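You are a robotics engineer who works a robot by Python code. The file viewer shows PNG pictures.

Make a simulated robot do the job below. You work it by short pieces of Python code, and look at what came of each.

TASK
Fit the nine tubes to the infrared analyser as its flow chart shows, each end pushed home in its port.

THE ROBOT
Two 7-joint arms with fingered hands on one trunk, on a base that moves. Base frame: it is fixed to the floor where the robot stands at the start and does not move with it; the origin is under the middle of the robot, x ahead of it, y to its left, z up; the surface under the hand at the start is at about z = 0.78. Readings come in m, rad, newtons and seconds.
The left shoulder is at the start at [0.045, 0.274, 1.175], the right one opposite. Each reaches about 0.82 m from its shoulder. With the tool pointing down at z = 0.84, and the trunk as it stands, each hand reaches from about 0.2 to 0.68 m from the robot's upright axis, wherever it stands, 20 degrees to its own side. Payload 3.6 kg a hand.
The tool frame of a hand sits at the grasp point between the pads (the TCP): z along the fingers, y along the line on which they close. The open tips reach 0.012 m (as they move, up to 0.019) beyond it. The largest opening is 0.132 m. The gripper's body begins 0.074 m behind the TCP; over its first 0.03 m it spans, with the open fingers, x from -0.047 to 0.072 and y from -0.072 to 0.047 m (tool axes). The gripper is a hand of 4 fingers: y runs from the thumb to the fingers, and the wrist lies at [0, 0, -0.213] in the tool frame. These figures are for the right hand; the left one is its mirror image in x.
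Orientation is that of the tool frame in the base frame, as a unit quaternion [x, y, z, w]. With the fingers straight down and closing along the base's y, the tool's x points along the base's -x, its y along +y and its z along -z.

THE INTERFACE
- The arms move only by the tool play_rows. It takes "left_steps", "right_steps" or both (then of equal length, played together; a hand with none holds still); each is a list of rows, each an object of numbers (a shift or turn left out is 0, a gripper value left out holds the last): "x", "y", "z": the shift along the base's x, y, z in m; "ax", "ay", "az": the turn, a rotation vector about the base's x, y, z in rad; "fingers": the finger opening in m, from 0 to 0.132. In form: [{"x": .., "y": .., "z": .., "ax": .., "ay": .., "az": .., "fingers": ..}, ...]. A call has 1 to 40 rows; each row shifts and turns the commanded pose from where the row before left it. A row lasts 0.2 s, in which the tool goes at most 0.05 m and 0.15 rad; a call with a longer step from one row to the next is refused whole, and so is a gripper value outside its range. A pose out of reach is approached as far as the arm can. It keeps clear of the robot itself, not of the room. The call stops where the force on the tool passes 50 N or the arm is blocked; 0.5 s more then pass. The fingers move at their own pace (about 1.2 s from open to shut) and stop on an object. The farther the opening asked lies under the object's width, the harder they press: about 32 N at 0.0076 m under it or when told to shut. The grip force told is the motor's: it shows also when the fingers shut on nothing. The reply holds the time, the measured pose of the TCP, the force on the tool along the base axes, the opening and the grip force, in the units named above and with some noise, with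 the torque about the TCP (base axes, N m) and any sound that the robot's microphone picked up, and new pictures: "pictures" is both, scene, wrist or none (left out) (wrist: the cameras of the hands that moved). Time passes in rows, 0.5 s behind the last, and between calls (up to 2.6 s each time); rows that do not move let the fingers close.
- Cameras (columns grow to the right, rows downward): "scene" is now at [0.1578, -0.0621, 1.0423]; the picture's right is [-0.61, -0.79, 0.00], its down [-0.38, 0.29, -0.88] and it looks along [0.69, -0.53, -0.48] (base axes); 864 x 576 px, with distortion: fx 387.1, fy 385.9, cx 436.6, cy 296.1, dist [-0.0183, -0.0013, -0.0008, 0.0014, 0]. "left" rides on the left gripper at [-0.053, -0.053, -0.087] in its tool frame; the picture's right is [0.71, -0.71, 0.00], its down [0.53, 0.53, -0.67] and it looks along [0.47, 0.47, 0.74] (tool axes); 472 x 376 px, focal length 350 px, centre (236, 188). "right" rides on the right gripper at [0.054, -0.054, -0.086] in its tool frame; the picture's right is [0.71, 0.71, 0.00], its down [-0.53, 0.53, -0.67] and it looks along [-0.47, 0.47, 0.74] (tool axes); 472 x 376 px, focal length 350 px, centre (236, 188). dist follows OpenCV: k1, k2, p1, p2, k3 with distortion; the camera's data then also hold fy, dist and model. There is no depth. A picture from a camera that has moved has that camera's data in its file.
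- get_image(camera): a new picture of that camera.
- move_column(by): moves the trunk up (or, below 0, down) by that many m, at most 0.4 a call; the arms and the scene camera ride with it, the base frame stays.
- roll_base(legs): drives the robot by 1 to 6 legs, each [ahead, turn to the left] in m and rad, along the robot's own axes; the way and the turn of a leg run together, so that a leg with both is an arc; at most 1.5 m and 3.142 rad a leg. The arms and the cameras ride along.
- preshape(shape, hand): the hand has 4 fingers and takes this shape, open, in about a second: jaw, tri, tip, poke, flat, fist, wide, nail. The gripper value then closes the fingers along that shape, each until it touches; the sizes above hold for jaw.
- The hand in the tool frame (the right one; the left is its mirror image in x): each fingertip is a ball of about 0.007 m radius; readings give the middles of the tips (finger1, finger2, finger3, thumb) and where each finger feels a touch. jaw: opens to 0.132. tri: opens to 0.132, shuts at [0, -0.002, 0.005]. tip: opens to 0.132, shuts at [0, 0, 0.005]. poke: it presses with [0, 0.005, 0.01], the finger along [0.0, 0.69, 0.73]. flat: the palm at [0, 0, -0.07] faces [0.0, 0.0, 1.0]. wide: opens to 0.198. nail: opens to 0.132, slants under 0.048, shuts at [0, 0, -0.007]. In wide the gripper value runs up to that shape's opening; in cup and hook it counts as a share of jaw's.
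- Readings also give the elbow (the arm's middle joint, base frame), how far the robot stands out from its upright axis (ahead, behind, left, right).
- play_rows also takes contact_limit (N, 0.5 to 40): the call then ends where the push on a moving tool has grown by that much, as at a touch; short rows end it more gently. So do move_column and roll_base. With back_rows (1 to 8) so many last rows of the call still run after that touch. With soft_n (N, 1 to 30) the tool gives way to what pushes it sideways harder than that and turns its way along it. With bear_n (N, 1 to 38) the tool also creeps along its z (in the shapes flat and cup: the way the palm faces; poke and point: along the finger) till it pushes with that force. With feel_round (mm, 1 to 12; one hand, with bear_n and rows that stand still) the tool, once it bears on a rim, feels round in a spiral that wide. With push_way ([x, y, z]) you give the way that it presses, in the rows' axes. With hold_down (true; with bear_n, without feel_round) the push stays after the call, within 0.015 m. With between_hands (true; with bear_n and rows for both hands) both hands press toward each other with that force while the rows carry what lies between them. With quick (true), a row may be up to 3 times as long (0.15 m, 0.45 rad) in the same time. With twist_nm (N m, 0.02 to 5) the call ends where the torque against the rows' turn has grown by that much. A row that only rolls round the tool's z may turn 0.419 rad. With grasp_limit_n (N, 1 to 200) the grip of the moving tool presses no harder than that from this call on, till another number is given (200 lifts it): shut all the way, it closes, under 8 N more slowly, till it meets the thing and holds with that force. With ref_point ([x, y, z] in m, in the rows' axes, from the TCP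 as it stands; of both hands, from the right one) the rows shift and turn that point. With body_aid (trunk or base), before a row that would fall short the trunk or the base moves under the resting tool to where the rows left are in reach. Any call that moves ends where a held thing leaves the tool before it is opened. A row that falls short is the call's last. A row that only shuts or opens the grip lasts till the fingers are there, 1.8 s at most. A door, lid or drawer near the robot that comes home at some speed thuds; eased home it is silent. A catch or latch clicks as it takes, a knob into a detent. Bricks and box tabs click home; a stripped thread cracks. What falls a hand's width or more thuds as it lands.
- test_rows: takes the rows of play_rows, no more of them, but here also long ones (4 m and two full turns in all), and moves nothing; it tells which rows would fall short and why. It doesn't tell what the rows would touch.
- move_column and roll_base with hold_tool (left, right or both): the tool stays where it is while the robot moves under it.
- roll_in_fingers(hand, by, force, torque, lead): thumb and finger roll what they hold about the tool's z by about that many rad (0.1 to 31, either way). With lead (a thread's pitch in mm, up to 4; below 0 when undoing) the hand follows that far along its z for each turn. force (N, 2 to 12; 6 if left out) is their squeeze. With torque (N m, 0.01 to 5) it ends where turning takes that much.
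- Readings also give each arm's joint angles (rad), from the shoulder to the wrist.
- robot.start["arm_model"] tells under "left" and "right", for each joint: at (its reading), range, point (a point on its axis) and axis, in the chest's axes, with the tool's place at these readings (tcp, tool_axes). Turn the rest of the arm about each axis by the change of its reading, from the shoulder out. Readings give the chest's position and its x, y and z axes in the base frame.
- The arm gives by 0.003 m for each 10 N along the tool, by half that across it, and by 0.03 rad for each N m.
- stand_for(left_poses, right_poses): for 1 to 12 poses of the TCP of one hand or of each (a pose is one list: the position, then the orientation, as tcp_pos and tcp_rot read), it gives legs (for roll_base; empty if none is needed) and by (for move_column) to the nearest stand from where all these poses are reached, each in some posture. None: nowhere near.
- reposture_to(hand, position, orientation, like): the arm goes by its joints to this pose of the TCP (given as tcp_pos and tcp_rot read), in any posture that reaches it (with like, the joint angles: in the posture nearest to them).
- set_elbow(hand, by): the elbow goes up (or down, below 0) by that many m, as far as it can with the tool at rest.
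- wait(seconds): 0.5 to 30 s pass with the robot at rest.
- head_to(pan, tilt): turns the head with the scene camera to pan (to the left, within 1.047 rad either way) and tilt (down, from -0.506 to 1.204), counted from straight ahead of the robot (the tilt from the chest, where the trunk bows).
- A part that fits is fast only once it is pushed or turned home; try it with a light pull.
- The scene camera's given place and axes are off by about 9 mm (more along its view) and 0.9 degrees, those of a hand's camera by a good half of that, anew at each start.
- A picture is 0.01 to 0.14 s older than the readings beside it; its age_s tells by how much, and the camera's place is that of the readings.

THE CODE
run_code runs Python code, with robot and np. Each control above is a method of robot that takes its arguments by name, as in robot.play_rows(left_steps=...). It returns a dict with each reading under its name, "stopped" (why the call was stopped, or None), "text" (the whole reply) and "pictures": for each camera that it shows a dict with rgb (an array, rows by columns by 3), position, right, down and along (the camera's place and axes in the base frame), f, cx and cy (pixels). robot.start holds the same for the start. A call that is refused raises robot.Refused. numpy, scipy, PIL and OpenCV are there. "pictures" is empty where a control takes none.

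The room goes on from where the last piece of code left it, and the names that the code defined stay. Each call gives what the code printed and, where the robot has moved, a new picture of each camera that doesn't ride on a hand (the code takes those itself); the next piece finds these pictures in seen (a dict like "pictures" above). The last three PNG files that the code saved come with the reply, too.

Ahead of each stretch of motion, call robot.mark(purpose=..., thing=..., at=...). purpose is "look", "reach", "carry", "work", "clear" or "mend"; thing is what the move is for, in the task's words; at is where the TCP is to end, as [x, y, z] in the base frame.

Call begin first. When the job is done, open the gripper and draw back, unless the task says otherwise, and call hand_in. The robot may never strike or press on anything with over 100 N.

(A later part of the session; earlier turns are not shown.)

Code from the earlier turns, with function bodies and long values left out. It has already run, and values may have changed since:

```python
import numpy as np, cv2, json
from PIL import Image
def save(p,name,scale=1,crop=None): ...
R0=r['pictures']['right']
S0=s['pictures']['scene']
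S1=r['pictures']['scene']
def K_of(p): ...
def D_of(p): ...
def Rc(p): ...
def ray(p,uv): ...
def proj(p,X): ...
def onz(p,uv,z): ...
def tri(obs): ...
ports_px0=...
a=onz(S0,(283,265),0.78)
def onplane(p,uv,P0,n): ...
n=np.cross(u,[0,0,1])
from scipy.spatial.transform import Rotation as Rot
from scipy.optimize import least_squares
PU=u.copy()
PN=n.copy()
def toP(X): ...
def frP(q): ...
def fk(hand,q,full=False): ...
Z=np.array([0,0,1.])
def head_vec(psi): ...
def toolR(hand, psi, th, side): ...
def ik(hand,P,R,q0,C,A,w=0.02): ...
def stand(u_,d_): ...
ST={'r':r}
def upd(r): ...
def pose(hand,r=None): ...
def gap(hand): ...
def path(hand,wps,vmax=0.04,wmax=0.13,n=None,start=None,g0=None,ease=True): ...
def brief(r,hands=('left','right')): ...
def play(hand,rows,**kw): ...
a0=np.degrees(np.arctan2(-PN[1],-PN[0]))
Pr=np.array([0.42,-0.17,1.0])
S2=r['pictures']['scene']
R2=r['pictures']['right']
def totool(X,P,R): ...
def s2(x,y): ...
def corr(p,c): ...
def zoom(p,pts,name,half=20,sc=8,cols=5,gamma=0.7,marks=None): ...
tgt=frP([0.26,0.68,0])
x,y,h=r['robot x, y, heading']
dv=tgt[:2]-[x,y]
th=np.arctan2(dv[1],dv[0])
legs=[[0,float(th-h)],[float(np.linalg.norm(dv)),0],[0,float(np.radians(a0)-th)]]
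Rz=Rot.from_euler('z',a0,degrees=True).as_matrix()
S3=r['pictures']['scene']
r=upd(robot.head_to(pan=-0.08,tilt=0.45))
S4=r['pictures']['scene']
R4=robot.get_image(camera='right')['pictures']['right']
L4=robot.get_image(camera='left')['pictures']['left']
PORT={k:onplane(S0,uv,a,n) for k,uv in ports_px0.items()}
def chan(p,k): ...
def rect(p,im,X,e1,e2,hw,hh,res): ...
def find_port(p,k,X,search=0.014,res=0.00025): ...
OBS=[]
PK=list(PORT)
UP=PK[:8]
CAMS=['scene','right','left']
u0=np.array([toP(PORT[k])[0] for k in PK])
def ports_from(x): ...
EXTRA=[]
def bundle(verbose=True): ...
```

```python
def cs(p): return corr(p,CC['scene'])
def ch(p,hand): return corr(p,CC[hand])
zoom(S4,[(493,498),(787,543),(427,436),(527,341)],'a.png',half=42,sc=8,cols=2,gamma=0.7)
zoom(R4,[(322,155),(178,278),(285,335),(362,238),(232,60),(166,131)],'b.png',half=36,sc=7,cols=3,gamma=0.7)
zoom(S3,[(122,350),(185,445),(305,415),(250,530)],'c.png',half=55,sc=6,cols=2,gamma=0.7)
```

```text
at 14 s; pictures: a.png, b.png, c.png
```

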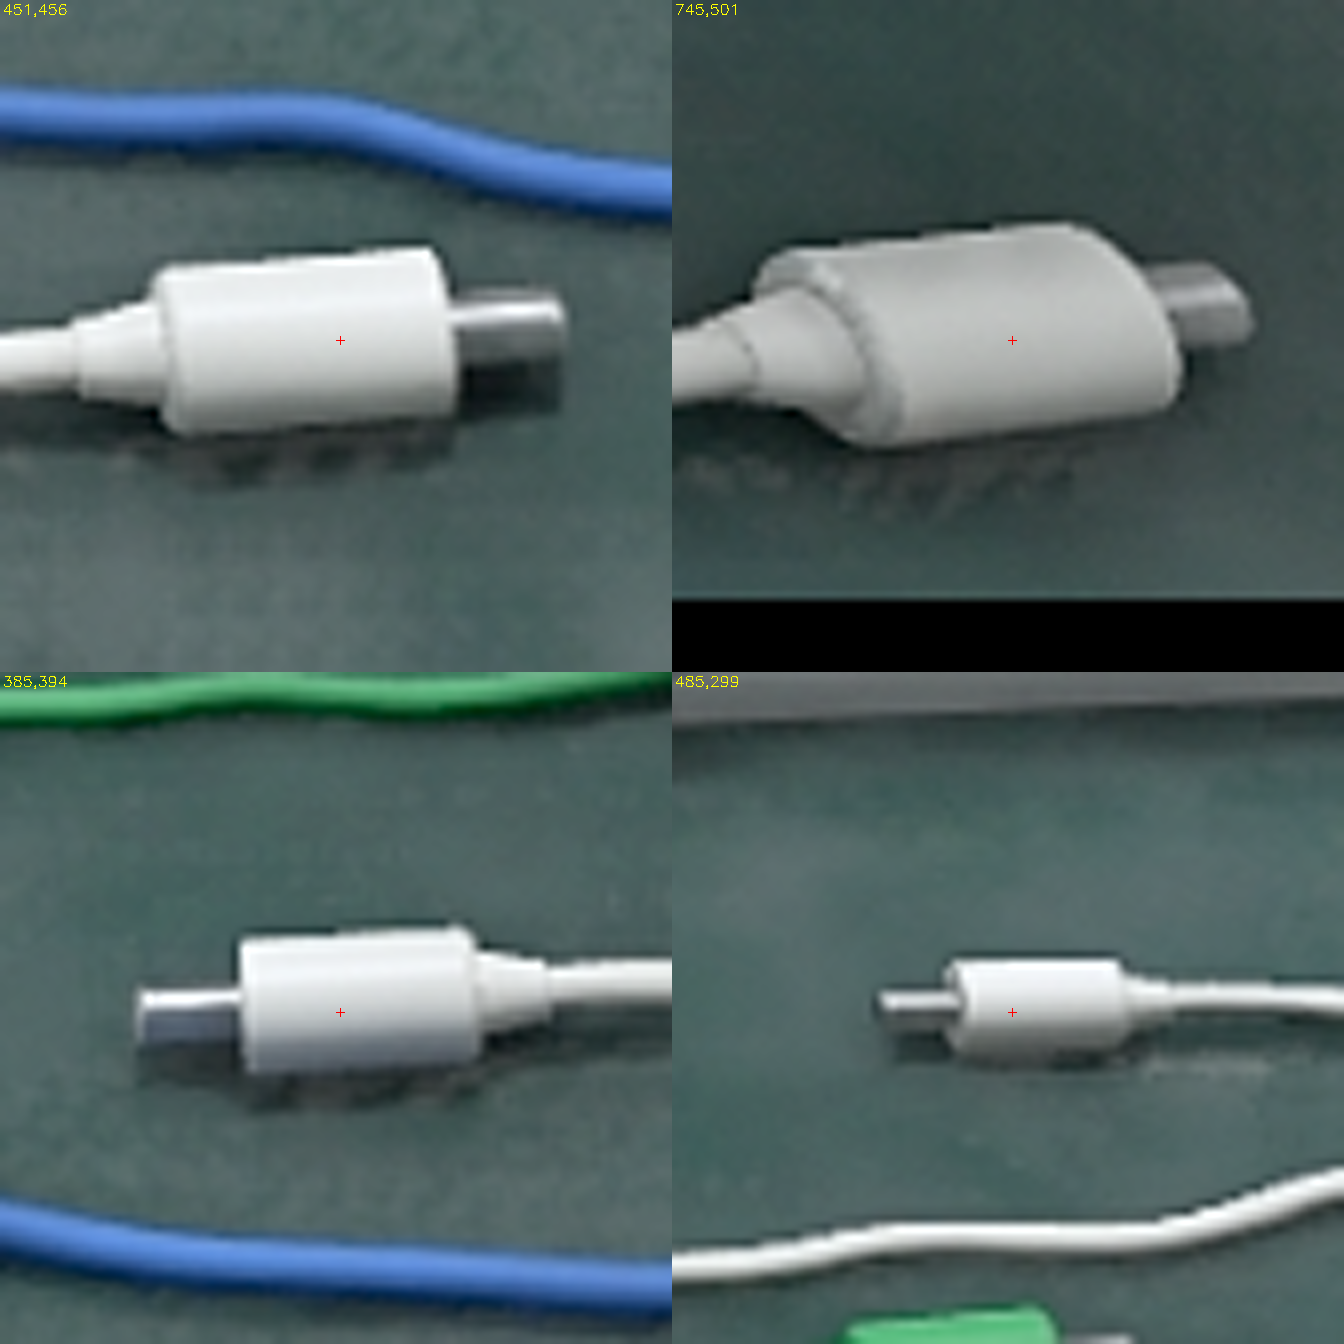

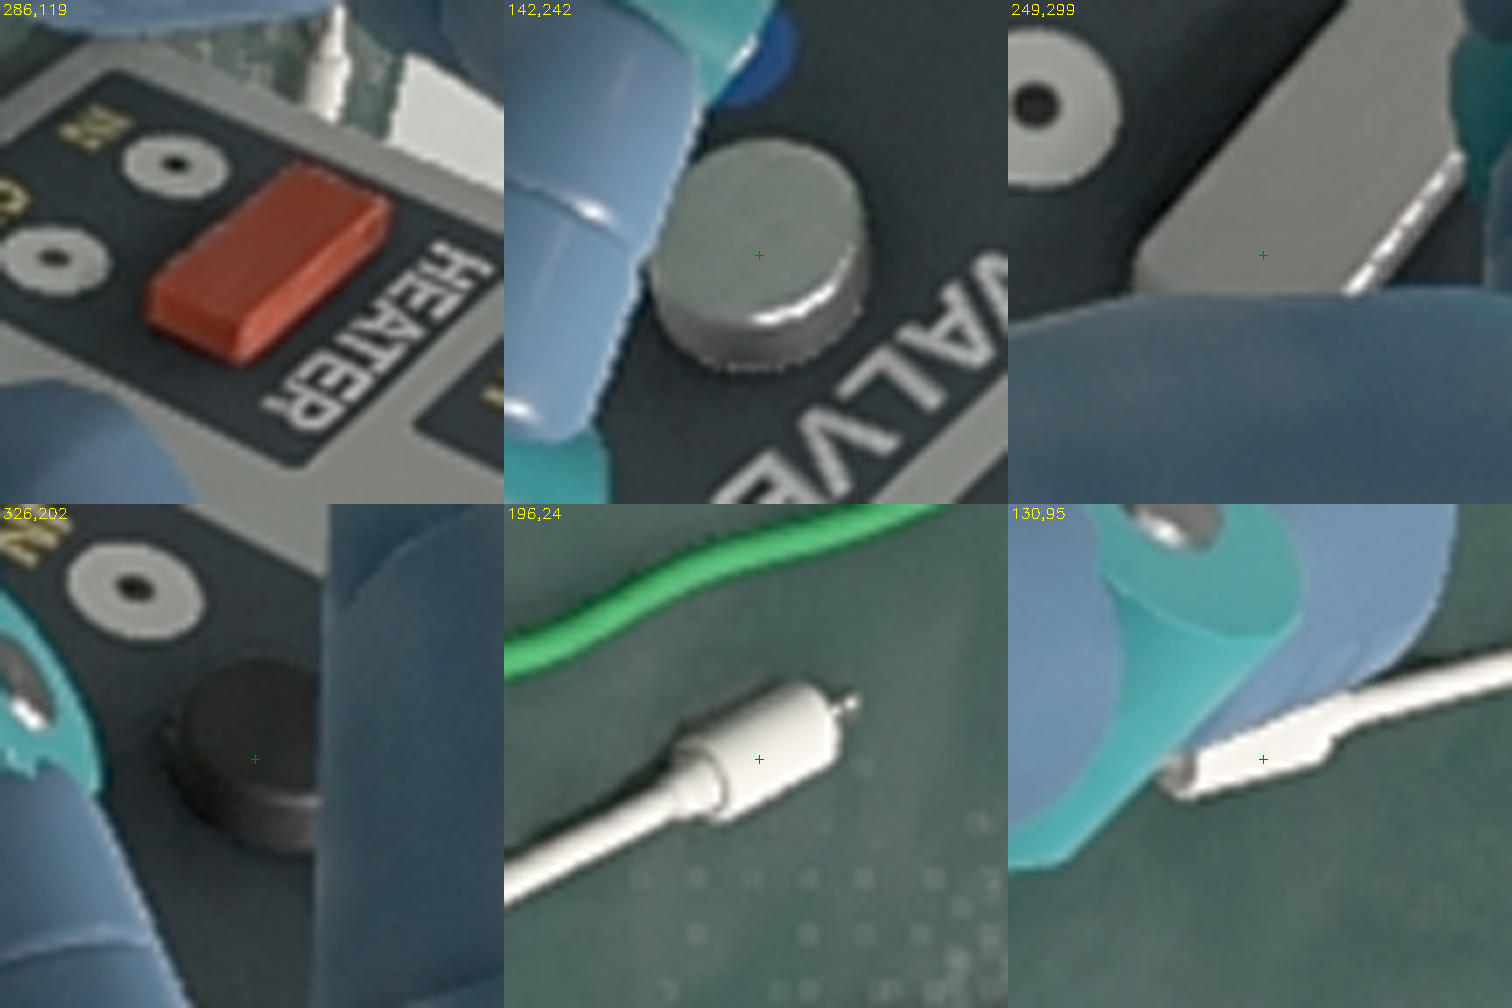

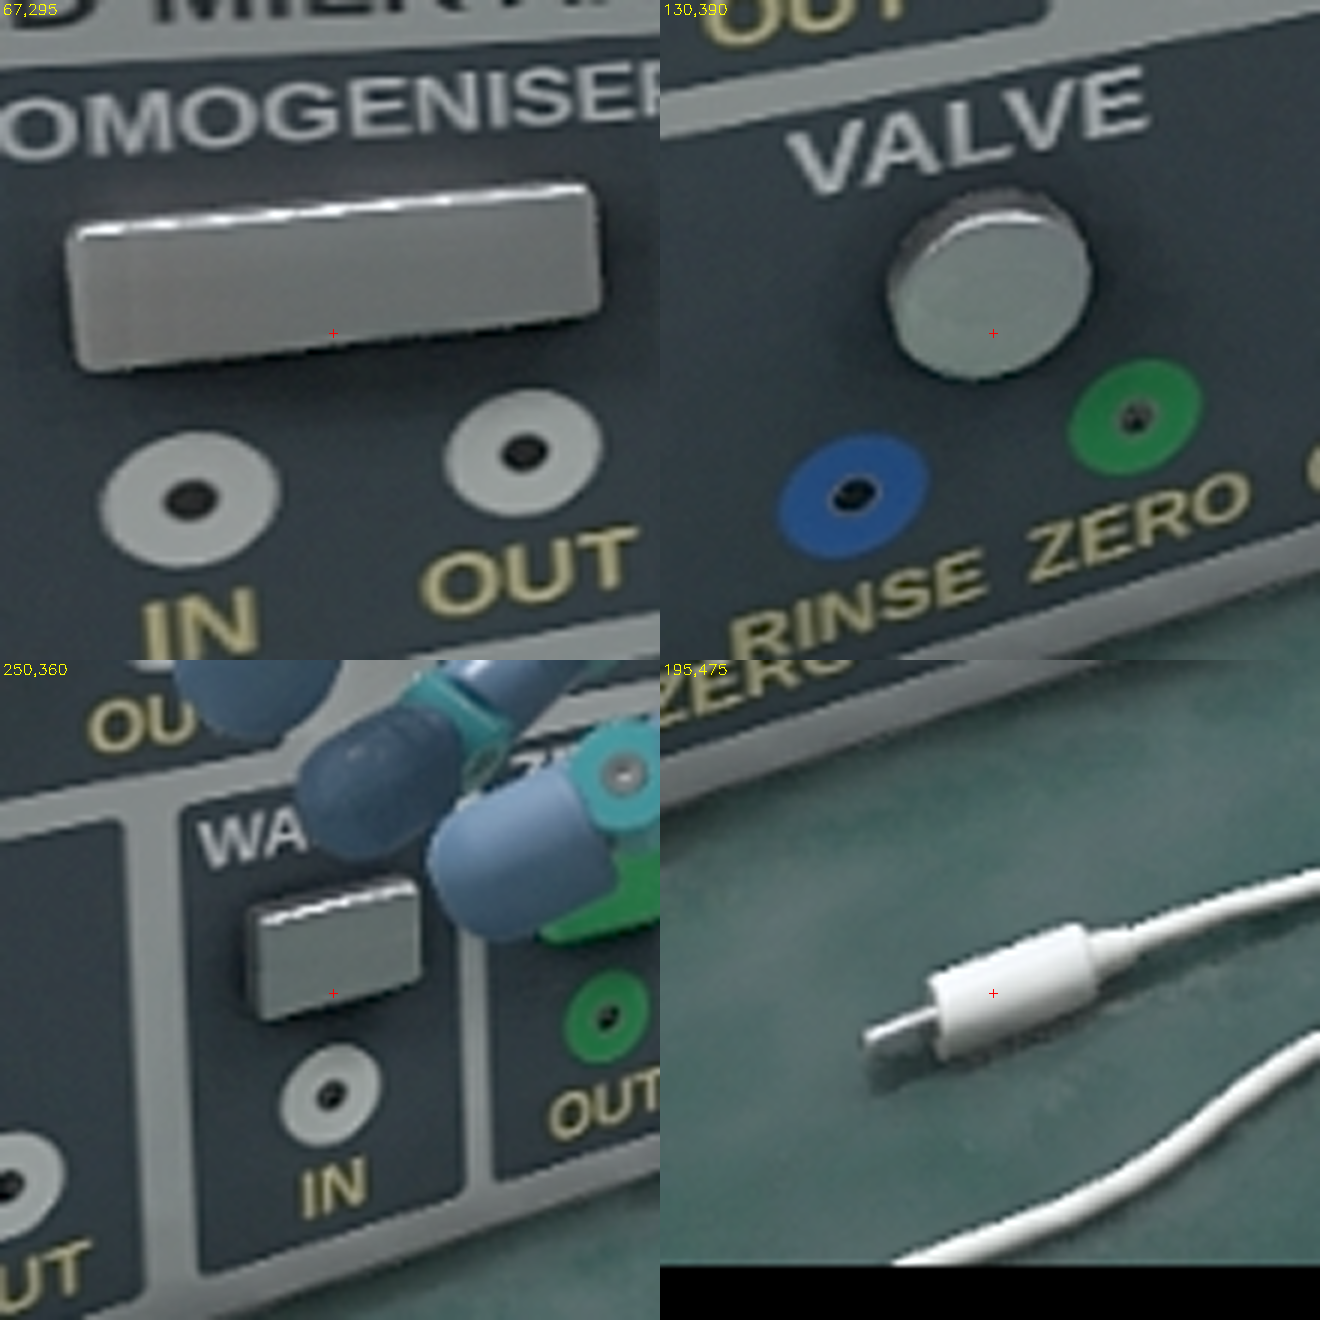

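```python
def zp(o,xy,sc,tile=(0,0),size=0): return np.array(o)+(np.array(xy)-np.array(tile)*size)/sc-0.5
c0,c1,c3,c4,r4=cs(S0),cs(S1),cs(S3),cs(S4),ch(R4,'right')
# w7 left plug centre
X,e=tri([(c4,zp((485,299),8,(1040,1005),(1,1),672)),(c3,zp((195,475),6,(1012,991),(1,1),660)),(c0,(540.6,261.8))]);print(toP(X),e)
X,e=tri([(c4,(343,381)),(r4,zp((196,24),7,(760,752),(1,1),504)),(c0,(416,296.3))]);print(toP(X),e)
X,e=tri([(c4,zp((451,456),8,(308,341))),(c0,(556,343.5))]);print(toP(X),e)
zc=0.7915
f=lambda xy:toP(onz(c4,zp((451,456),8,xy),zc))
print('rear',f((165,350)),'front',f((452,332)),'tip',f((567,322)),'relief',f((76,357)))
dep=(onz(c4,zp((451,456),8,(308,341)),zc)-c4['position'])@c4['along']
print('dia',(428-256)/8/387*dep*np.cos(np.arctan((498-296)/386)), 'relief',(403-298)/8/387*dep*.886,(396-320)/8/387*dep*.886,'tube',(392-328)/8/387*dep*.886,'nose',(352-290)/8/387*dep*.886)
# heater block
for nm,xy in[('front-bottom-right',(148,297)),('back-bottom-right',(147,324)),('front-top-right',(238,328)),('back-top-right',(240,366))]:
    print(nm,[toP(onplane(r4,zp((286,119),7,xy),frP([0,dd,0]),PN)) for dd in (0.001,0.011,0.013)])
pr=rect(c4,S4['rgb'],frP([0.3,0.012,0.91]),PU,-Z,0.32,0.13,0.0005).copy()
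for k in PK:
    q=toP(PORT[k]);cv2.drawMarker(pr,(int((q[0]+0.02)/0.0005),int((1.04-q[2])/0.0005)),(255,0,0),0,10)
    cv2.line(pr,(int((q[0]+0.02)/0.0005)-20,int((1.04-q[2]-0.025)/0.0005)),(int((q[0]+0.02)/0.0005)+20,int((1.04-q[2]-0.025)/0.0005)),(255,255,0))
save(pr,'a.png')
```

```text
[0.3465 0.1975 0.8776] [[12.9, 12.4], [-7.5, 44.8], [-5.6, -32.5]]
[0.1993 0.1973 0.7836] [[6.1, 15.3], [28.7, 17.1], [11.3, 8.9]]
[0.2962 0.3353 0.8175] [[10.6, 27.5], [-10.1, -15.4]]
rear [0.2943 0.2878 0.7915] front [0.2943 0.2878 0.7915] tip [0.2943 0.2878 0.7915] relief [0.2943 0.2878 0.7915]
dia 0.015604999711835899 relief 0.009526187787499309 0.0068951454461899766 tube 0.005806438270475769 nose 0.005624987074523401
front-bottom-right [array([0.0081, 0.001 , 0.7539]), array([0.0224, 0.011 , 0.763 ]), array([0.0253, 0.013 , 0.7649])]
back-bottom-right [array([0.0081, 0.001 , 0.7538]), array([0.0224, 0.011 , 0.763 ]), array([0.0253, 0.013 , 0.7649])]
front-top-right [array([0.0082, 0.001 , 0.7538]), array([0.0225, 0.011 , 0.763 ]), array([0.0253, 0.013 , 0.7648])]
back-top-right [array([0.0082, 0.001 , 0.7538]), array([0.0225, 0.011 , 0.763 ]), array([0.0253, 0.013 , 0.7648])]
at 14 s; pictures: a.png
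```

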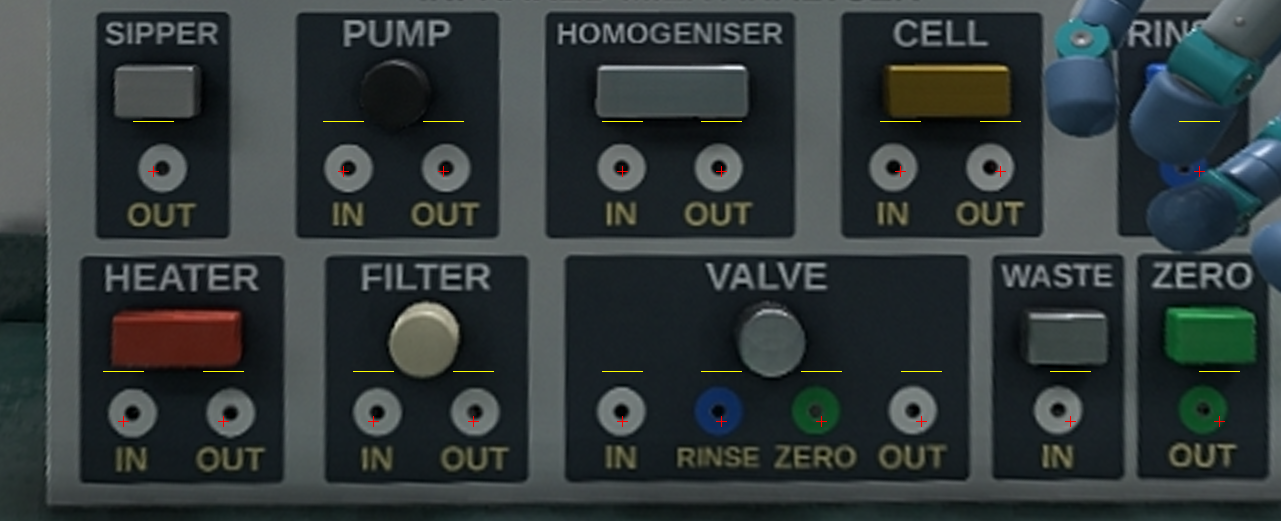

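```python
def zp(o,sc,xy,tile=(0,0),size=0): return np.array(o)+(np.array(xy)-np.array(tile)*size)/sc-0.5
X,e=tri([(c4,zp((485,299),8,(1040,1005),(1,1),672)),(c3,zp((195,475),6,(1012,991),(1,1),660)),(c0,(540.6,261.8))]);print(toP(X),e)
X,e=tri([(c4,(343,381)),(r4,zp((196,24),7,(760,752),(1,1),504)),(c0,(416,296.3))]);print(toP(X),e)
X,e=tri([(c4,zp((451,456),8,(308,341))),(c0,(556,343.5))]);print(toP(X),e)
zc=X[2]
f=lambda xy:toP(onz(c4,zp((451,456),8,xy),zc))
print('rear',f((165,350)),'front',f((452,332)),'tip',f((567,322)),'relief',f((76,357)))
dep=(onz(c4,zp((451,456),8,(308,341)),zc)-c4['position'])@c4['along']
print('dia',(428-256)/8/387*dep*np.cos(np.arctan((498-296)/386)), 'relief',(403-298)/8/387*dep*.886,(396-320)/8/387*dep*.886,'tube',(392-328)/8/387*dep*.886,'nose',(352-290)/8/387*dep*.886)
for nm,xy in[('front-bottom-right',(148,297)),('back-bottom-right',(147,324)),('front-top-right',(238,328)),('back-top-right',(240,366))]:
    print(nm,[toP(onplane(r4,zp((286,119),7,xy),frP([0,dd,0]),PN)) for dd in (0.001,0.011,0.013)])
print([toP(onplane(c4,uv,PORT['VAL_IN'],PN)) for uv in [(300,312),(500,304.5)]])
P,R=pose('right')
for nm,uv,nrm,off in [('thumb k1',(45,91),[1,0,0],0.008),('thumb k2',(151,91),[1,0,0],0.007),('f1 k1',(403,98),[0,1,0],-0.008),('f1 k2',(328,71),[0,1,0],-0.007),('f3 k1',(102,305),[0,1,0],-0.008),('f3 k2',(140,227),[0,1,0],-0.007),('f2 k1',(365,305),[1,0,0],0.008),('f2 k2',(328,227),[1,0,0],0.007),('tip2',(289,194),[1,0,0],0),('tip3',(180,194),[0,1,0],0),('tip1',(300,96),[0,1,0],0),('tipT',(168,95),[1,0,0],0)]:
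    nn=R@np.array(nrm,float);print(nm,totool(onplane(r4,uv,P+nn*off,nn),P,R))
c2=cs(S2);P2,Rr2=np.array([0.4188,-0.1714,1.0016]),Rot.from_quat([0.349,0.844,0.376,-0.157]).as_matrix();r2=ch(R2,'right')
for nm,ua,ub in[('T k1',(45,91),s2(455,915)),('T k2',(151,91),s2(338,962)),('f1 k1',(403,98),s2(293,748)),('f1 k2',(328,71),s2(213,858)),('f2 k1',(365,305),s2(148,699)),('f2 k2',(328,226),s2(98,799)),('tip1',(300,96),(290,360)),('tip2',(288,192),(273,349)),('tip3',(183,192),(309,382)),('tipT',(168,95),(333,394))]:
    X,e=tri([(r2,ua),(c2,ub)]);print(nm,totool(X,P2,Rr2),e)
```

```text
[0.4143 0.1089 0.7864] [[-0.2, -0.0], [0.0, -0.2], [0.1, 0.1]]
[0.1893 0.1739 0.7864] [[-0.7, -0.6], [-0.5, -0.1], [0.3, 0.1]]
[0.3192 0.3249 0.7861] [[-0.1, -0.2], [0.1, 0.1]]
rear [0.3058 0.3249 0.7861] front [0.3329 0.3251 0.7861] tip [0.3439 0.3249 0.7861] relief [0.2975 0.325  0.7861]
dia 0.0141477675085657 relief 0.008636609583418067 0.006251260269902601 tube 0.005264219174654822 nose 0.005099712325446858
front-bottom-right [array([0.0892, 0.001 , 0.8537]), array([0.1011, 0.011 , 0.8599]), array([0.1035, 0.013 , 0.8611])]
back-bottom-right [array([0.0976, 0.001 , 0.859 ]), array([0.1092, 0.011 , 0.865 ]), array([0.1116, 0.013 , 0.8662])]
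front-top-right [array([0.0852, 0.001 , 0.8746]), array([0.0972, 0.011 , 0.8802]), array([0.0996, 0.013 , 0.8813])]
back-top-right [array([0.0963, 0.001 , 0.882 ]), array([0.108 , 0.011 , 0.8874]), array([0.1103, 0.013 , 0.8885])]
[array([0.1018, 0.0001, 0.7822]), array([0.4   , 0.0001, 0.783 ])]
thumb k1 [ 0.008  -0.0521 -0.0312]
thumb k2 [ 0.007  -0.0348 -0.0054]
f1 k1 [ 0.0511 -0.008  -0.0321]
f1 k2 [ 0.0415 -0.007  -0.0041]
f3 k1 [-0.0472 -0.008  -0.0318]
f3 k2 [-0.0379 -0.007  -0.0054]
f2 k1 [ 0.008   0.0527 -0.0295]
f2 k2 [ 0.007   0.0431 -0.002 ]
tip2 [-0.      0.0319  0.0124]
tip3 [-0.027   0.      0.0086]
tip1 [0.0296 0.     0.0088]
tipT [-0.     -0.0272  0.0125]
T k1 [ 0.0115 -0.0512 -0.0343] [[10.2, 4.4], [1.9, 1.0]]
T k2 [ 0.0097 -0.0352 -0.0089] [[3.8, 2.0], [1.0, 0.9]]
f1 k1 [ 0.0523 -0.0078 -0.0325] [[7.5, 3.5], [0.5, 2.0]]
f1 k2 [ 0.0426 -0.0075 -0.0056] [[4.1, 2.2], [0.8, 1.6]]
f2 k1 [ 0.0105  0.0488 -0.032 ] [[2.0, 1.5], [0.1, 0.9]]
f2 k2 [ 0.0095  0.0393 -0.005 ] [[1.2, 0.7], [0.2, 0.6]]
tip1 [0.0307 0.0007 0.0083] [[5.2, 2.8], [1.3, 2.3]]
tip2 [0.0037 0.0279 0.0075] [[3.8, 2.2], [0.8, 2.0]]
tip3 [-0.0241 -0.0001  0.0077] [[2.2, 1.1], [0.7, 0.9]]
tipT [ 0.004  -0.0287  0.0059] [[2.3, 1.2], [0.7, 0.7]]
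at 14 s; pictures: none, as the robot has not moved
```

```python
# refit the panel frame to the calibrated ports
A_=PORT['HEAT_IN'];B_=PORT['ZERO_OUT'];PUo=PU.copy()
PU=(B_-A_);PU[2]=0;PU/=np.linalg.norm(PU);PN=np.cross(PU,Z);PA=A_-PU*0.0418;PA[2]=0
u0=np.array([toP(PORT[k])[0] for k in PK]);XB[0]=XB[1]=0;XB[4:22]=0
def toolR(hand,psi,th,roll=0):
    A=head_vec(psi);t=np.radians(th)
    z=np.sin(t)*A-np.cos(t)*Z;c=np.cos(t)*A+np.sin(t)*Z
    ct=CT[hand]
    Mw=np.array([c,np.cross(z,c),z]).T;Mt=np.array([ct,np.cross([0,0,1.],ct),[0,0,1.]]).T
    return Rot.from_rotvec(A*np.radians(roll)).as_matrix()@Mw@Mt.T
CT={'right':np.array([1,-1,0.])/2**.5,'left':np.array([-1,-1,0.])/2**.5}
def chest(): r=ST['r'];return np.array(r['chest position']),np.array(r['chest axes']).T
Cs,As=chest()
q=np.array(ST['r']['right_joint angles']);q[6]-=3*np.pi/2
for nm,p_,psi in [('via',(0.42,0.17,0.93),89),('w7L',(0.43,0.11,0.80),89),('mid',(0.47,0.11,0.85),60),('mid',(0.49,0.09,0.85),30),('low.515',(0.515,0.03,0.84),0),('up.48',(0.48,0.03,0.965),0),('',(0.6,0.12,0.9),-45),('w7R',(0.76,0.12,0.8),-90),('greenR',(0.35,0.2,0.8),-87)]:
    q,e=ik('right',frP(p_),toolR('right',psi,45),q,Cs,As);pts=fk('right',q,True)[2]
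    if nm=='via': qv=q.copy()
    print(nm,q.round(2),round(e,3),'elbow',toP(Cs+As@pts[3]).round(2))
```

```text
via [ 1.2   1.04 -1.24  1.52 -0.94  0.95 -1.91] 0.0 elbow [0.73 0.41 1.13]
w7L [ 1.08  0.68 -1.22  0.87 -0.91  1.06 -2.32] 0.0 elbow [0.65 0.38 1.05]
mid [ 1.14  1.04 -1.42  1.46 -1.07  0.51 -1.59] 0.0 elbow [0.74 0.41 1.11]
mid [ 0.97  1.02 -1.18  1.65 -2.19  0.6  -0.27] 0.0 elbow [0.75 0.43 1.08]
low.515 [ 0.98  0.8  -1.09  1.44 -2.58  0.93  0.28] 0.0 elbow [0.7  0.4  1.04]
up.48 [ 1.17  0.84 -1.    1.58 -2.42  1.19  0.23] 0.0 elbow [0.69 0.38 1.1 ]
 [ 1.05  0.92 -1.11  1.75 -2.59  1.67  0.99] 0.0 elbow [0.72 0.41 1.08]
w7R [ 1.    0.72 -1.07  0.9  -2.58  1.6   1.21] 0.0 elbow [0.67 0.39 1.04]
greenR [ 1.27 -0.05 -1.36  0.74 -2.3   1.96  1.75] 0.0 elbow [0.42 0.37 1.04]
at 14 s; pictures: none, as the robot has not moved
```

```python
Pv=frP([0.435,0.16,0.89]);Rv=toolR('right',89,45)
qv,e=ik('right',Pv,Rv,qv,Cs,As);print(qv,e)
robot.mark(purpose="reach",thing="white tube for CELL to WASTE",at=Pv.tolist())
r=upd(robot.reposture_to(hand='right',position=Pv.tolist(),orientation=Rot.from_matrix(Rv).as_quat().tolist(),like=qv.tolist()));brief(r,('right',))
def snap(cam):
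    p=robot.get_image(camera=cam)['pictures'][cam];return p
R5=snap('right');save(R5,'r.png',2)
```

```text
[ 1.1327  0.99   -1.2342  1.4098 -0.933   0.9621 -2.0213] 1.4104701629954258e-06
t 20.2 stopped: None
right P [0.4357 0.1589 0.8889] F [-1.6, -1.1, -1.1] T [0.01, -0.01, -0.02] gap 0.0408 grip 0.0 q [1.108, 0.986, -1.183, 1.417, -0.976, 0.984, -1.99]
at 20 s; pictures: scene, r.png
```

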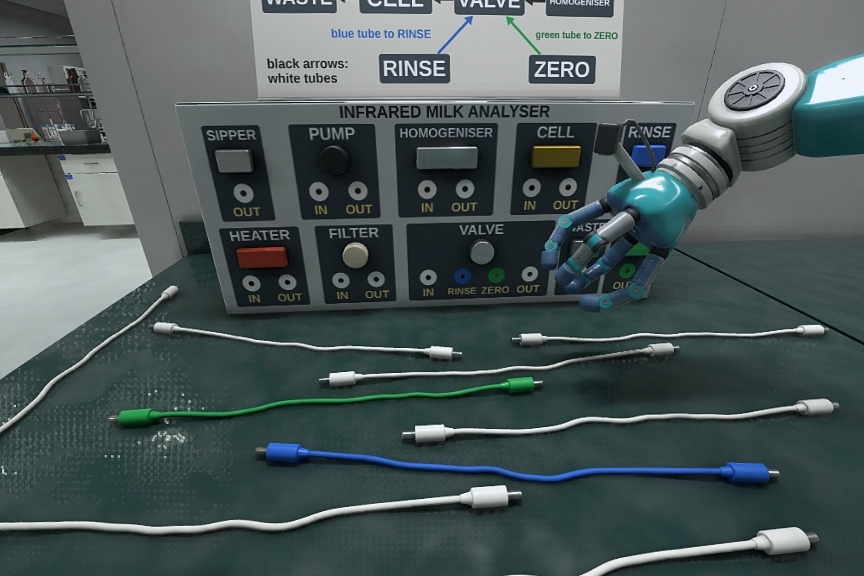

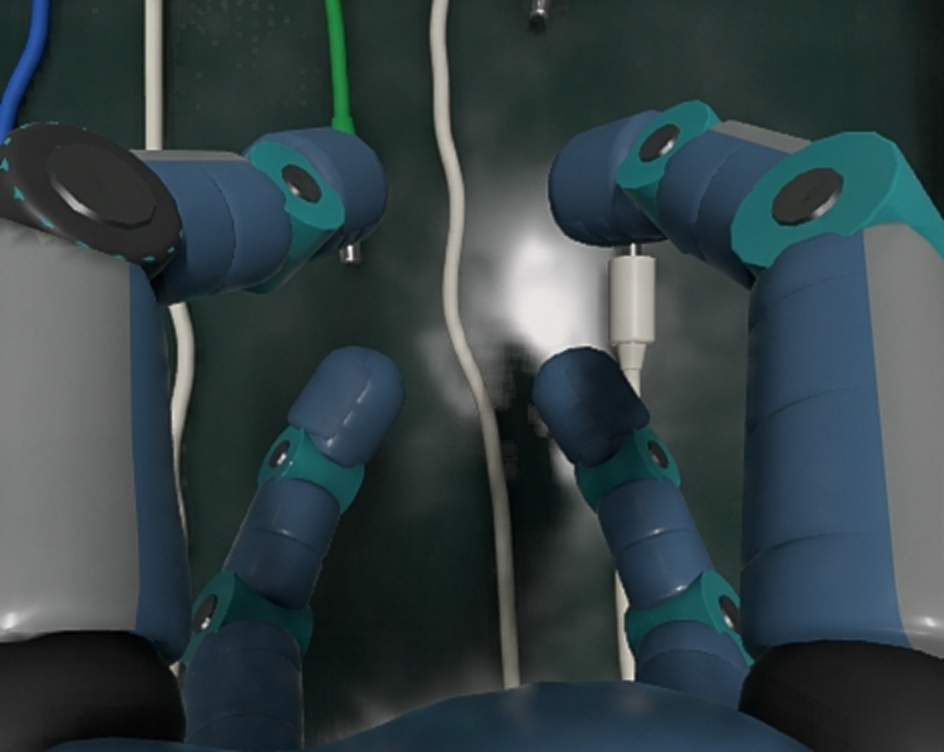

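```python
from scipy.ndimage import map_coordinates, gaussian_filter
BR,BL,NL,NR=0.007,0.0135,0.011,0.0025
def axis_of(psi,pitch=0):
    return head_vec(psi)*np.cos(np.radians(pitch))+Z*np.sin(np.radians(pitch))
def contour3d(cam,C,A,nose=False):
    v=np.array(cam['position'])-C;e1=v-(v@A)*A;dist=np.linalg.norm(e1);e1/=dist;e2=np.cross(A,e1)
    pts=[];ins=[]
    def sil(s_,R_,sg):
        c=R_/dist;return C+A*s_+R_*(c*e1+sg*np.sqrt(1-c*c)*e2)
    for sg in(1,-1):
        for s_ in np.linspace(-0.0115,0.0115,9): pts.append(sil(s_,BR,sg));ins.append(C+A*s_)
        for s_,R_ in((-0.017,0.0038),(-0.020,0.0034)): pts.append(sil(s_,R_,sg));ins.append(C+A*s_)
        if nose:
            for s_ in(0.018,0.020,0.022): pts.append(sil(s_,NR,sg));ins.append(C+A*s_)
    out=[(p_,p_-i_) for p_,i_ in zip(pts,ins)]
    for end in(1,-1):
        vis=(v-A*BL*end)@A*end>0
        for sg in(1,-1):
            for ang in((42,52,62) if end>0 else (48,56,64)):
                an=np.radians(ang);p_=C+A*BL*end+BR*((-1 if vis else 1)*np.cos(an)*e1+sg*np.sin(an)*e2)
                out.append((p_,A*end))
    if nose:
        vis=(v-A*(BL+NL))@A>0
        for an in(-.5,0,.5): out.append((C+A*(BL+NL)+NR*((-1 if vis else 1)*np.cos(an)*e1+np.sin(an)*e2),A))
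    return np.array([o[0] for o in out]),np.array([o[1]/np.linalg.norm(o[1]) for o in out])
def plugness(p,col):
    im=p['rgb'].astype(np.float32)
    if col=='white': g=im.min(2)*0.5+im[...,0]*0.5
    elif col=='green': g=(im[...,1]-0.5*im[...,2]-0.5*im[...,0])*2
    else: g=(im[...,2]-0.6*im[...,1]-0.4*im[...,0])*1.5
    return gaussian_filter(g,0.6)
def cpts(cam,C,A,nose):
    X,N=contour3d(cam,C,A,nose);uv=proj(cam,X);nn=proj(cam,X+N*0.0005)-uv
    ax=proj(cam,C+A*0.001)-proj(cam,C);ax/=np.linalg.norm(ax);pe=np.array([-ax[1],ax[0]])
    side=np.abs(N@A)<0.5
    nn=np.where(side[:,None],np.sign(nn@pe)[:,None]*pe,nn/np.linalg.norm(nn,axis=1,keepdims=True))
    return uv,nn
def fit_plug(cams,x0,col='white',free=(0,1,3),rng=(6,4,2.5,1.5),nose=False,prior=None,masks=None,thr=6):
    """x=(u,d,z,psi,pitch) of the body's middle"""
    x=np.array(x0,float);free=list(free);G=[plugness(c,col) for c in cams]
    sc=np.array([1e-3,1e-3,1e-3,1,1])
    for rg in rng:
        T=[]
        for j,(c,g) in enumerate(zip(cams,G)):
            uv,nn=cpts(c,frP(x[:3]),axis_of(x[3],x[4]),nose)
            k=rg*max(0.5,c['f']/((frP(x[:3])-c['position'])@c['along'])/1500)
            t=np.arange(-k-1,k+1.01,0.25);S=uv[:,None]+t[None,:,None]*nn[:,None]
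            val=map_coordinates(g,[S[...,1],S[...,0]],order=1,mode='nearest')
            gr=(val[:,:-4]-val[:,4:]);tt=t[2:-2]
            i=(gr*np.exp(-0.5*(tt/k/1.2)**2)).argmax(1);pk=gr[np.arange(len(i)),i]
            off=[]
            for row,ii in zip(gr,i):
                w=np.clip(row-0.6*row[ii],0,None)*(np.abs(tt-tt[ii])<1.3);off.append((w@tt)/max(w.sum(),1e-9))
            off=np.array(off);ok=(pk>thr)&(i>0)&(i<len(tt)-1)
            H,W=g.shape;ok&=(uv[:,0]>2)&(uv[:,0]<W-3)&(uv[:,1]>2)&(uv[:,1]<H-3)
            if masks and masks[j] is not None: ok&=~masks[j][np.clip(uv[:,1].astype(int),0,H-1),np.clip(uv[:,0].astype(int),0,W-1)]
            T.append((uv+off[:,None]*nn,nn,ok))
        def f(y):
            xx=x.copy();xx[free]+=y*sc[free];res=[]
            for c,(tg,nn,ok) in zip(cams,T):
                uv=proj(c,contour3d(c,frP(xx[:3]),axis_of(xx[3],xx[4]),nose)[0]);res.append((((uv-tg)*nn).sum(1))[ok])
            pr=(xx-x0)/(prior if prior is not None else np.array([.02,.02,.02,30,30]))*0.5
            return np.concatenate(res+[pr[free]])
        o=least_squares(f,np.zeros(len(free)),loss='cauchy',f_scale=max(0.4,rg/3));x[free]+=o.x*sc[free]
    info=dict(n=[int(t[2].sum()) for t in T],med=round(float(np.median(np.abs(o.fun))),2))
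    return x,info
def show_fit(cams,x,name,nose=True,half=None,extra=()):
    tiles=[]
    for c in cams:
        C=frP(x[:3]);A=axis_of(x[3],x[4]);m=proj(c,C);hf=half or int(0.04*c['f']/((C-c['position'])@c['along']));sc=640/(2*hf)
        M=np.array([[sc,0,320-m[0]*sc],[0,sc,320-m[1]*sc]]);im=(255*(c['rgb']/255.)**0.7).astype(np.uint8)
        t=cv2.warpAffine(im,M,(640,640),flags=cv2.INTER_CUBIC)
        for q in proj(c,contour3d(c,C,A,nose)[0]): cv2.circle(t,tuple(np.round((q-m)*sc+320).astype(int).tolist()),2,(255,0,0),-1)
        for X in extra: cv2.drawMarker(t,tuple(np.round((proj(c,X)-m)*sc+320).astype(int).tolist()),(255,255,0),0,14)
        tiles.append(t)
    Image.fromarray(np.hstack(tiles)).save(name)
c5=cs(seen['scene']);r5=ch(R5,'right');ZP=0.7865
x0=np.r_[toP(onz(r5,(316,149),ZP)),89,0];print(x0)
xa,i=fit_plug([r5],x0);print(xa,i)
xb,i=fit_plug([c5],np.r_[toP(onz(c5,(530,339),ZP)),89,0]);print(xb,i)
xc,i=fit_plug([r5,c5],xa,free=(0,1,2,3));print(xc,i)
xd,i=fit_plug([r5],xa,free=(0,1,2,3));print(xd,i)
show_fit([r5,c5],xc,'a.png')
```

```text
[ 0.4128  0.1082  0.7865 89.      0.    ]
[ 0.4143  0.108   0.7865 85.1827  0.    ] {'n': [31], 'med': 0.75}
[ 0.4133  0.1081  0.7865 97.9786  0.    ] {'n': [33], 'med': 0.39}
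[ 0.414   0.1076  0.7854 86.2861  0.    ] {'n': [31, 34], 'med': 0.46}
[ 0.4101  0.1036  0.7666 87.5561  0.    ] {'n': [32], 'med': 0.16}
at 20 s; pictures: a.png
```

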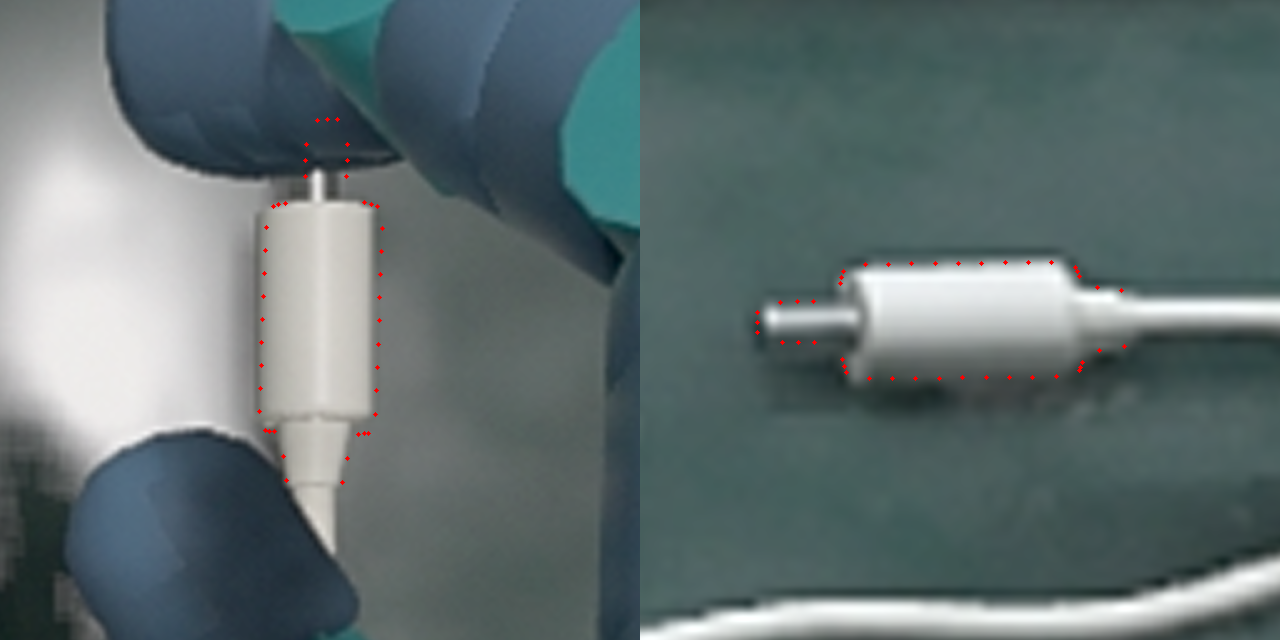

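```python
BR,BL=0.0066,0.0127
xa,i=fit_plug([r5],x0);print(xa,i)
def grasp_pose(hand,x,th=45,back=0.006,rho=0.0105,dz=0.0):
    A=head_vec(x[3]);R=toolR(hand,x[3],th);G=frP(x[:3])-A*(BL+back)+Z*dz
    return G+R@(CT[hand]*rho-np.array([0,0,0.005])),R
Pg,Rg=grasp_pose('right',xa)
robot.mark(purpose="reach",thing="white tube for CELL to WASTE",at=Pg.tolist())
r=play('right',path('right',[(Pg+Z*0.03,Rg,0.026)]),pictures='both')
print(r['right_fingertips'])
R6=snap('right');r6=ch(R6,'right');c6=cs(snap('scene'))
xa2,i=fit_plug([r6],xa);print(xa2,i)
save(R6,'r.png',2);show_fit([r6,c6],xa2,'a.png')
zoom(c6,[proj(c6,Pg+Z*0.05)],'b.png',half=80,sc=6,cols=1)
```

```text
[ 0.4134  0.1083  0.7865 87.7398  0.    ] {'n': [34], 'med': 0.37}
t 21.5 stopped: None
right P [0.4269 0.1112 0.8287] F [-0.6, -0.6, 0.6] T [0.01, -0.02, 0.04] gap 0.0256 grip 0.1 q [1.091, 0.74, -1.171, 0.998, -0.963, 1.058, -2.196]
  > right joints allow a turn about the tool's z of: [5.934, -0.873]
[[0.0118, -0.0006, 0.0017], [-0.0003, 0.0119, 0.0014], [-0.0127, 0.0005, 0.0017], [-0.0001, -0.0147, 0.0029]]
[ 0.4137  0.1096  0.7865 88.9583  0.    ] {'n': [19], 'med': 0.19}
at 21 s; pictures: scene, r.png, a.png, b.png
```

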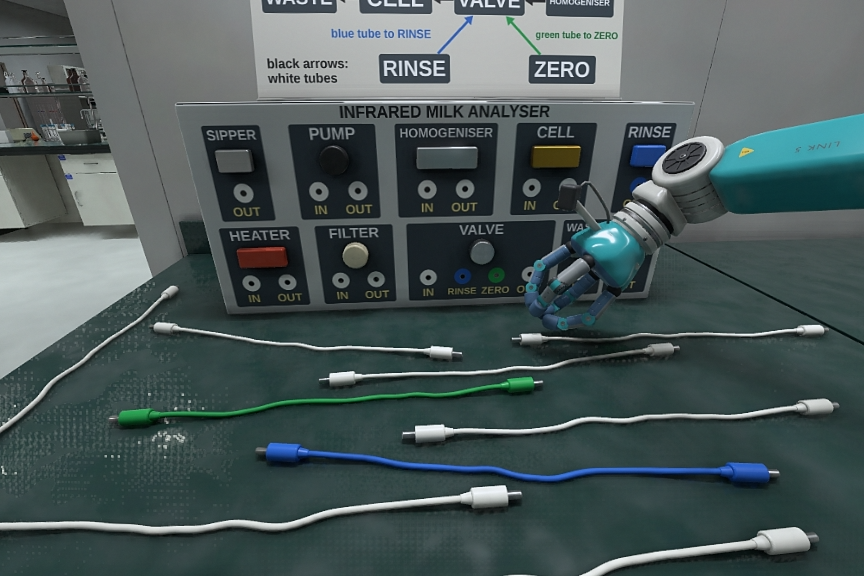

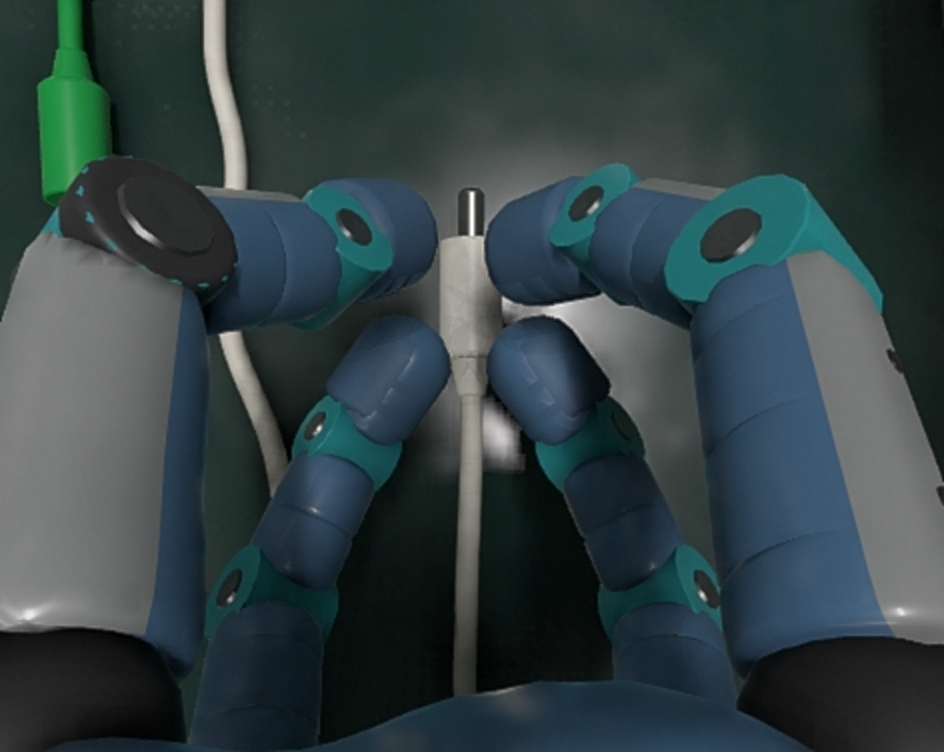

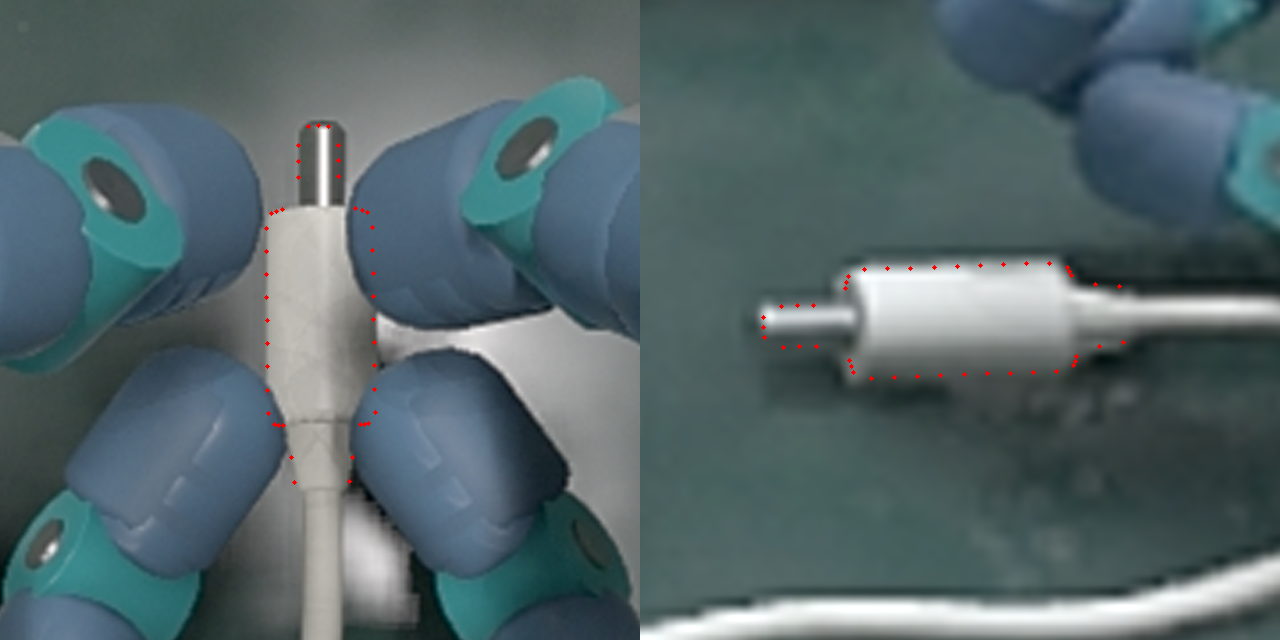

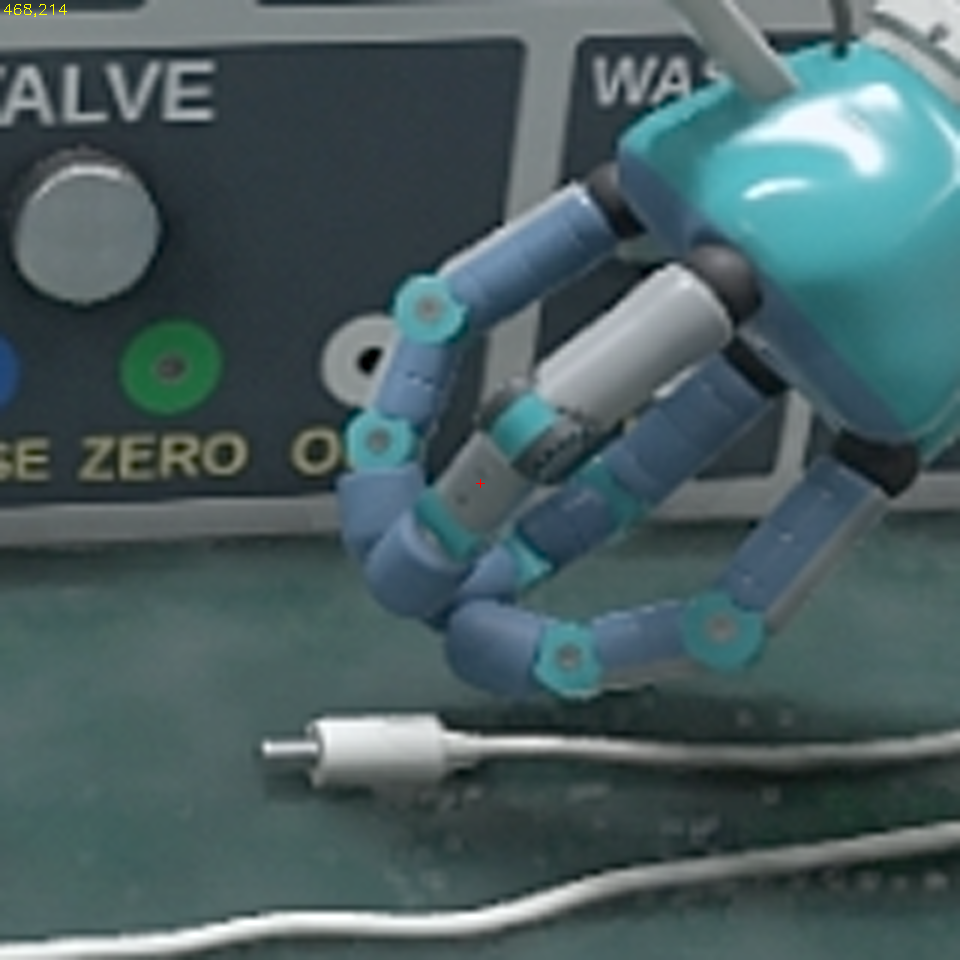

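```python
save(r['pictures']['right'],'r0.png',2)
r=upd(robot.wait(seconds=0.5));print(r['text'])
R6b=snap('right');P,R=pose('right');im=cv2.resize(R6b['rgb'],None,fx=2,fy=2,interpolation=cv2.INTER_CUBIC);cc=ch(R6b,'right')
for t in r['right_fingertips']:
    X=P+R@np.array(t);uv=proj(cc,X);dep=(X-cc['position'])@cc['along']
    cv2.circle(im,tuple((uv*2).astype(int).tolist()),int(2*350*0.007/dep),(255,0,0),1)
save(im,'r.png')
```

```text
time: 22.0
left_tcp_pos: [0.4623, -0.0366, 1.1222]
left_tcp_rot: [0.194, 0.981, 0.0, -0.001]
left_ft_force: [0.0, -0.5, 0.0]
left_mean force: [-0.22, -0.03, 0.2]
left_torque: [0.03, 0.0, -0.02]
left_finger_gap: 0.0416
left_gripper_force: 0.0
left_shape: jaw
left_fingertips: [[-0.027, -0.0003, 0.0049], [-0.0005, 0.0269, 0.0051], [0.0268, 0.0003, 0.0055], [0.0, -0.0267, 0.0049]]
left_joint angles: [1.656, 1.51, -1.049, 2.176, -1.052, 1.758, -0.459]
left_elbow: [0.4206, 0.2431, 1.2712]
right_tcp_pos: [0.5072, -0.5674, 0.8288]
right_tcp_rot: [0.908, 0.168, 0.216, -0.316]
right_ft_force: [-0.4, 0.6, 0.3]
right_mean force: [-0.06, -0.07, -0.1]
right_torque: [0.0, 0.01, 0.02]
right_finger_gap: 0.0254
right_gripper_force: 0.1
right_shape: jaw
right_fingertips: [[0.0188, 0.0004, 0.005], [-0.0001, 0.0189, 0.0046], [-0.0193, 0.0005, 0.0058], [0.0002, -0.0193, 0.0053]]
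right_joint angles: [1.091, 0.742, -1.173, 1.0, -0.965, 1.056, -2.194]
right_elbow: [0.1654, -0.6947, 1.0595]
trunk travel left (down, up): [-0.423, 0.252]
robot x, y, heading: [0.0419, -0.1879, -0.393]
stands out: [0.619, 0.26, 0.605, 0.486]
chest position: [0.0504, -0.1901, 1.1435]
chest axes: [[0.9238, -0.3816, -0.0308], [0.3818, 0.9242, 0.0], [0.0285, -0.0118, 0.9995]]
head pan, tilt: [-0.079, 0.452]
at 22 s; pictures: scene, r0.png, r.png
```

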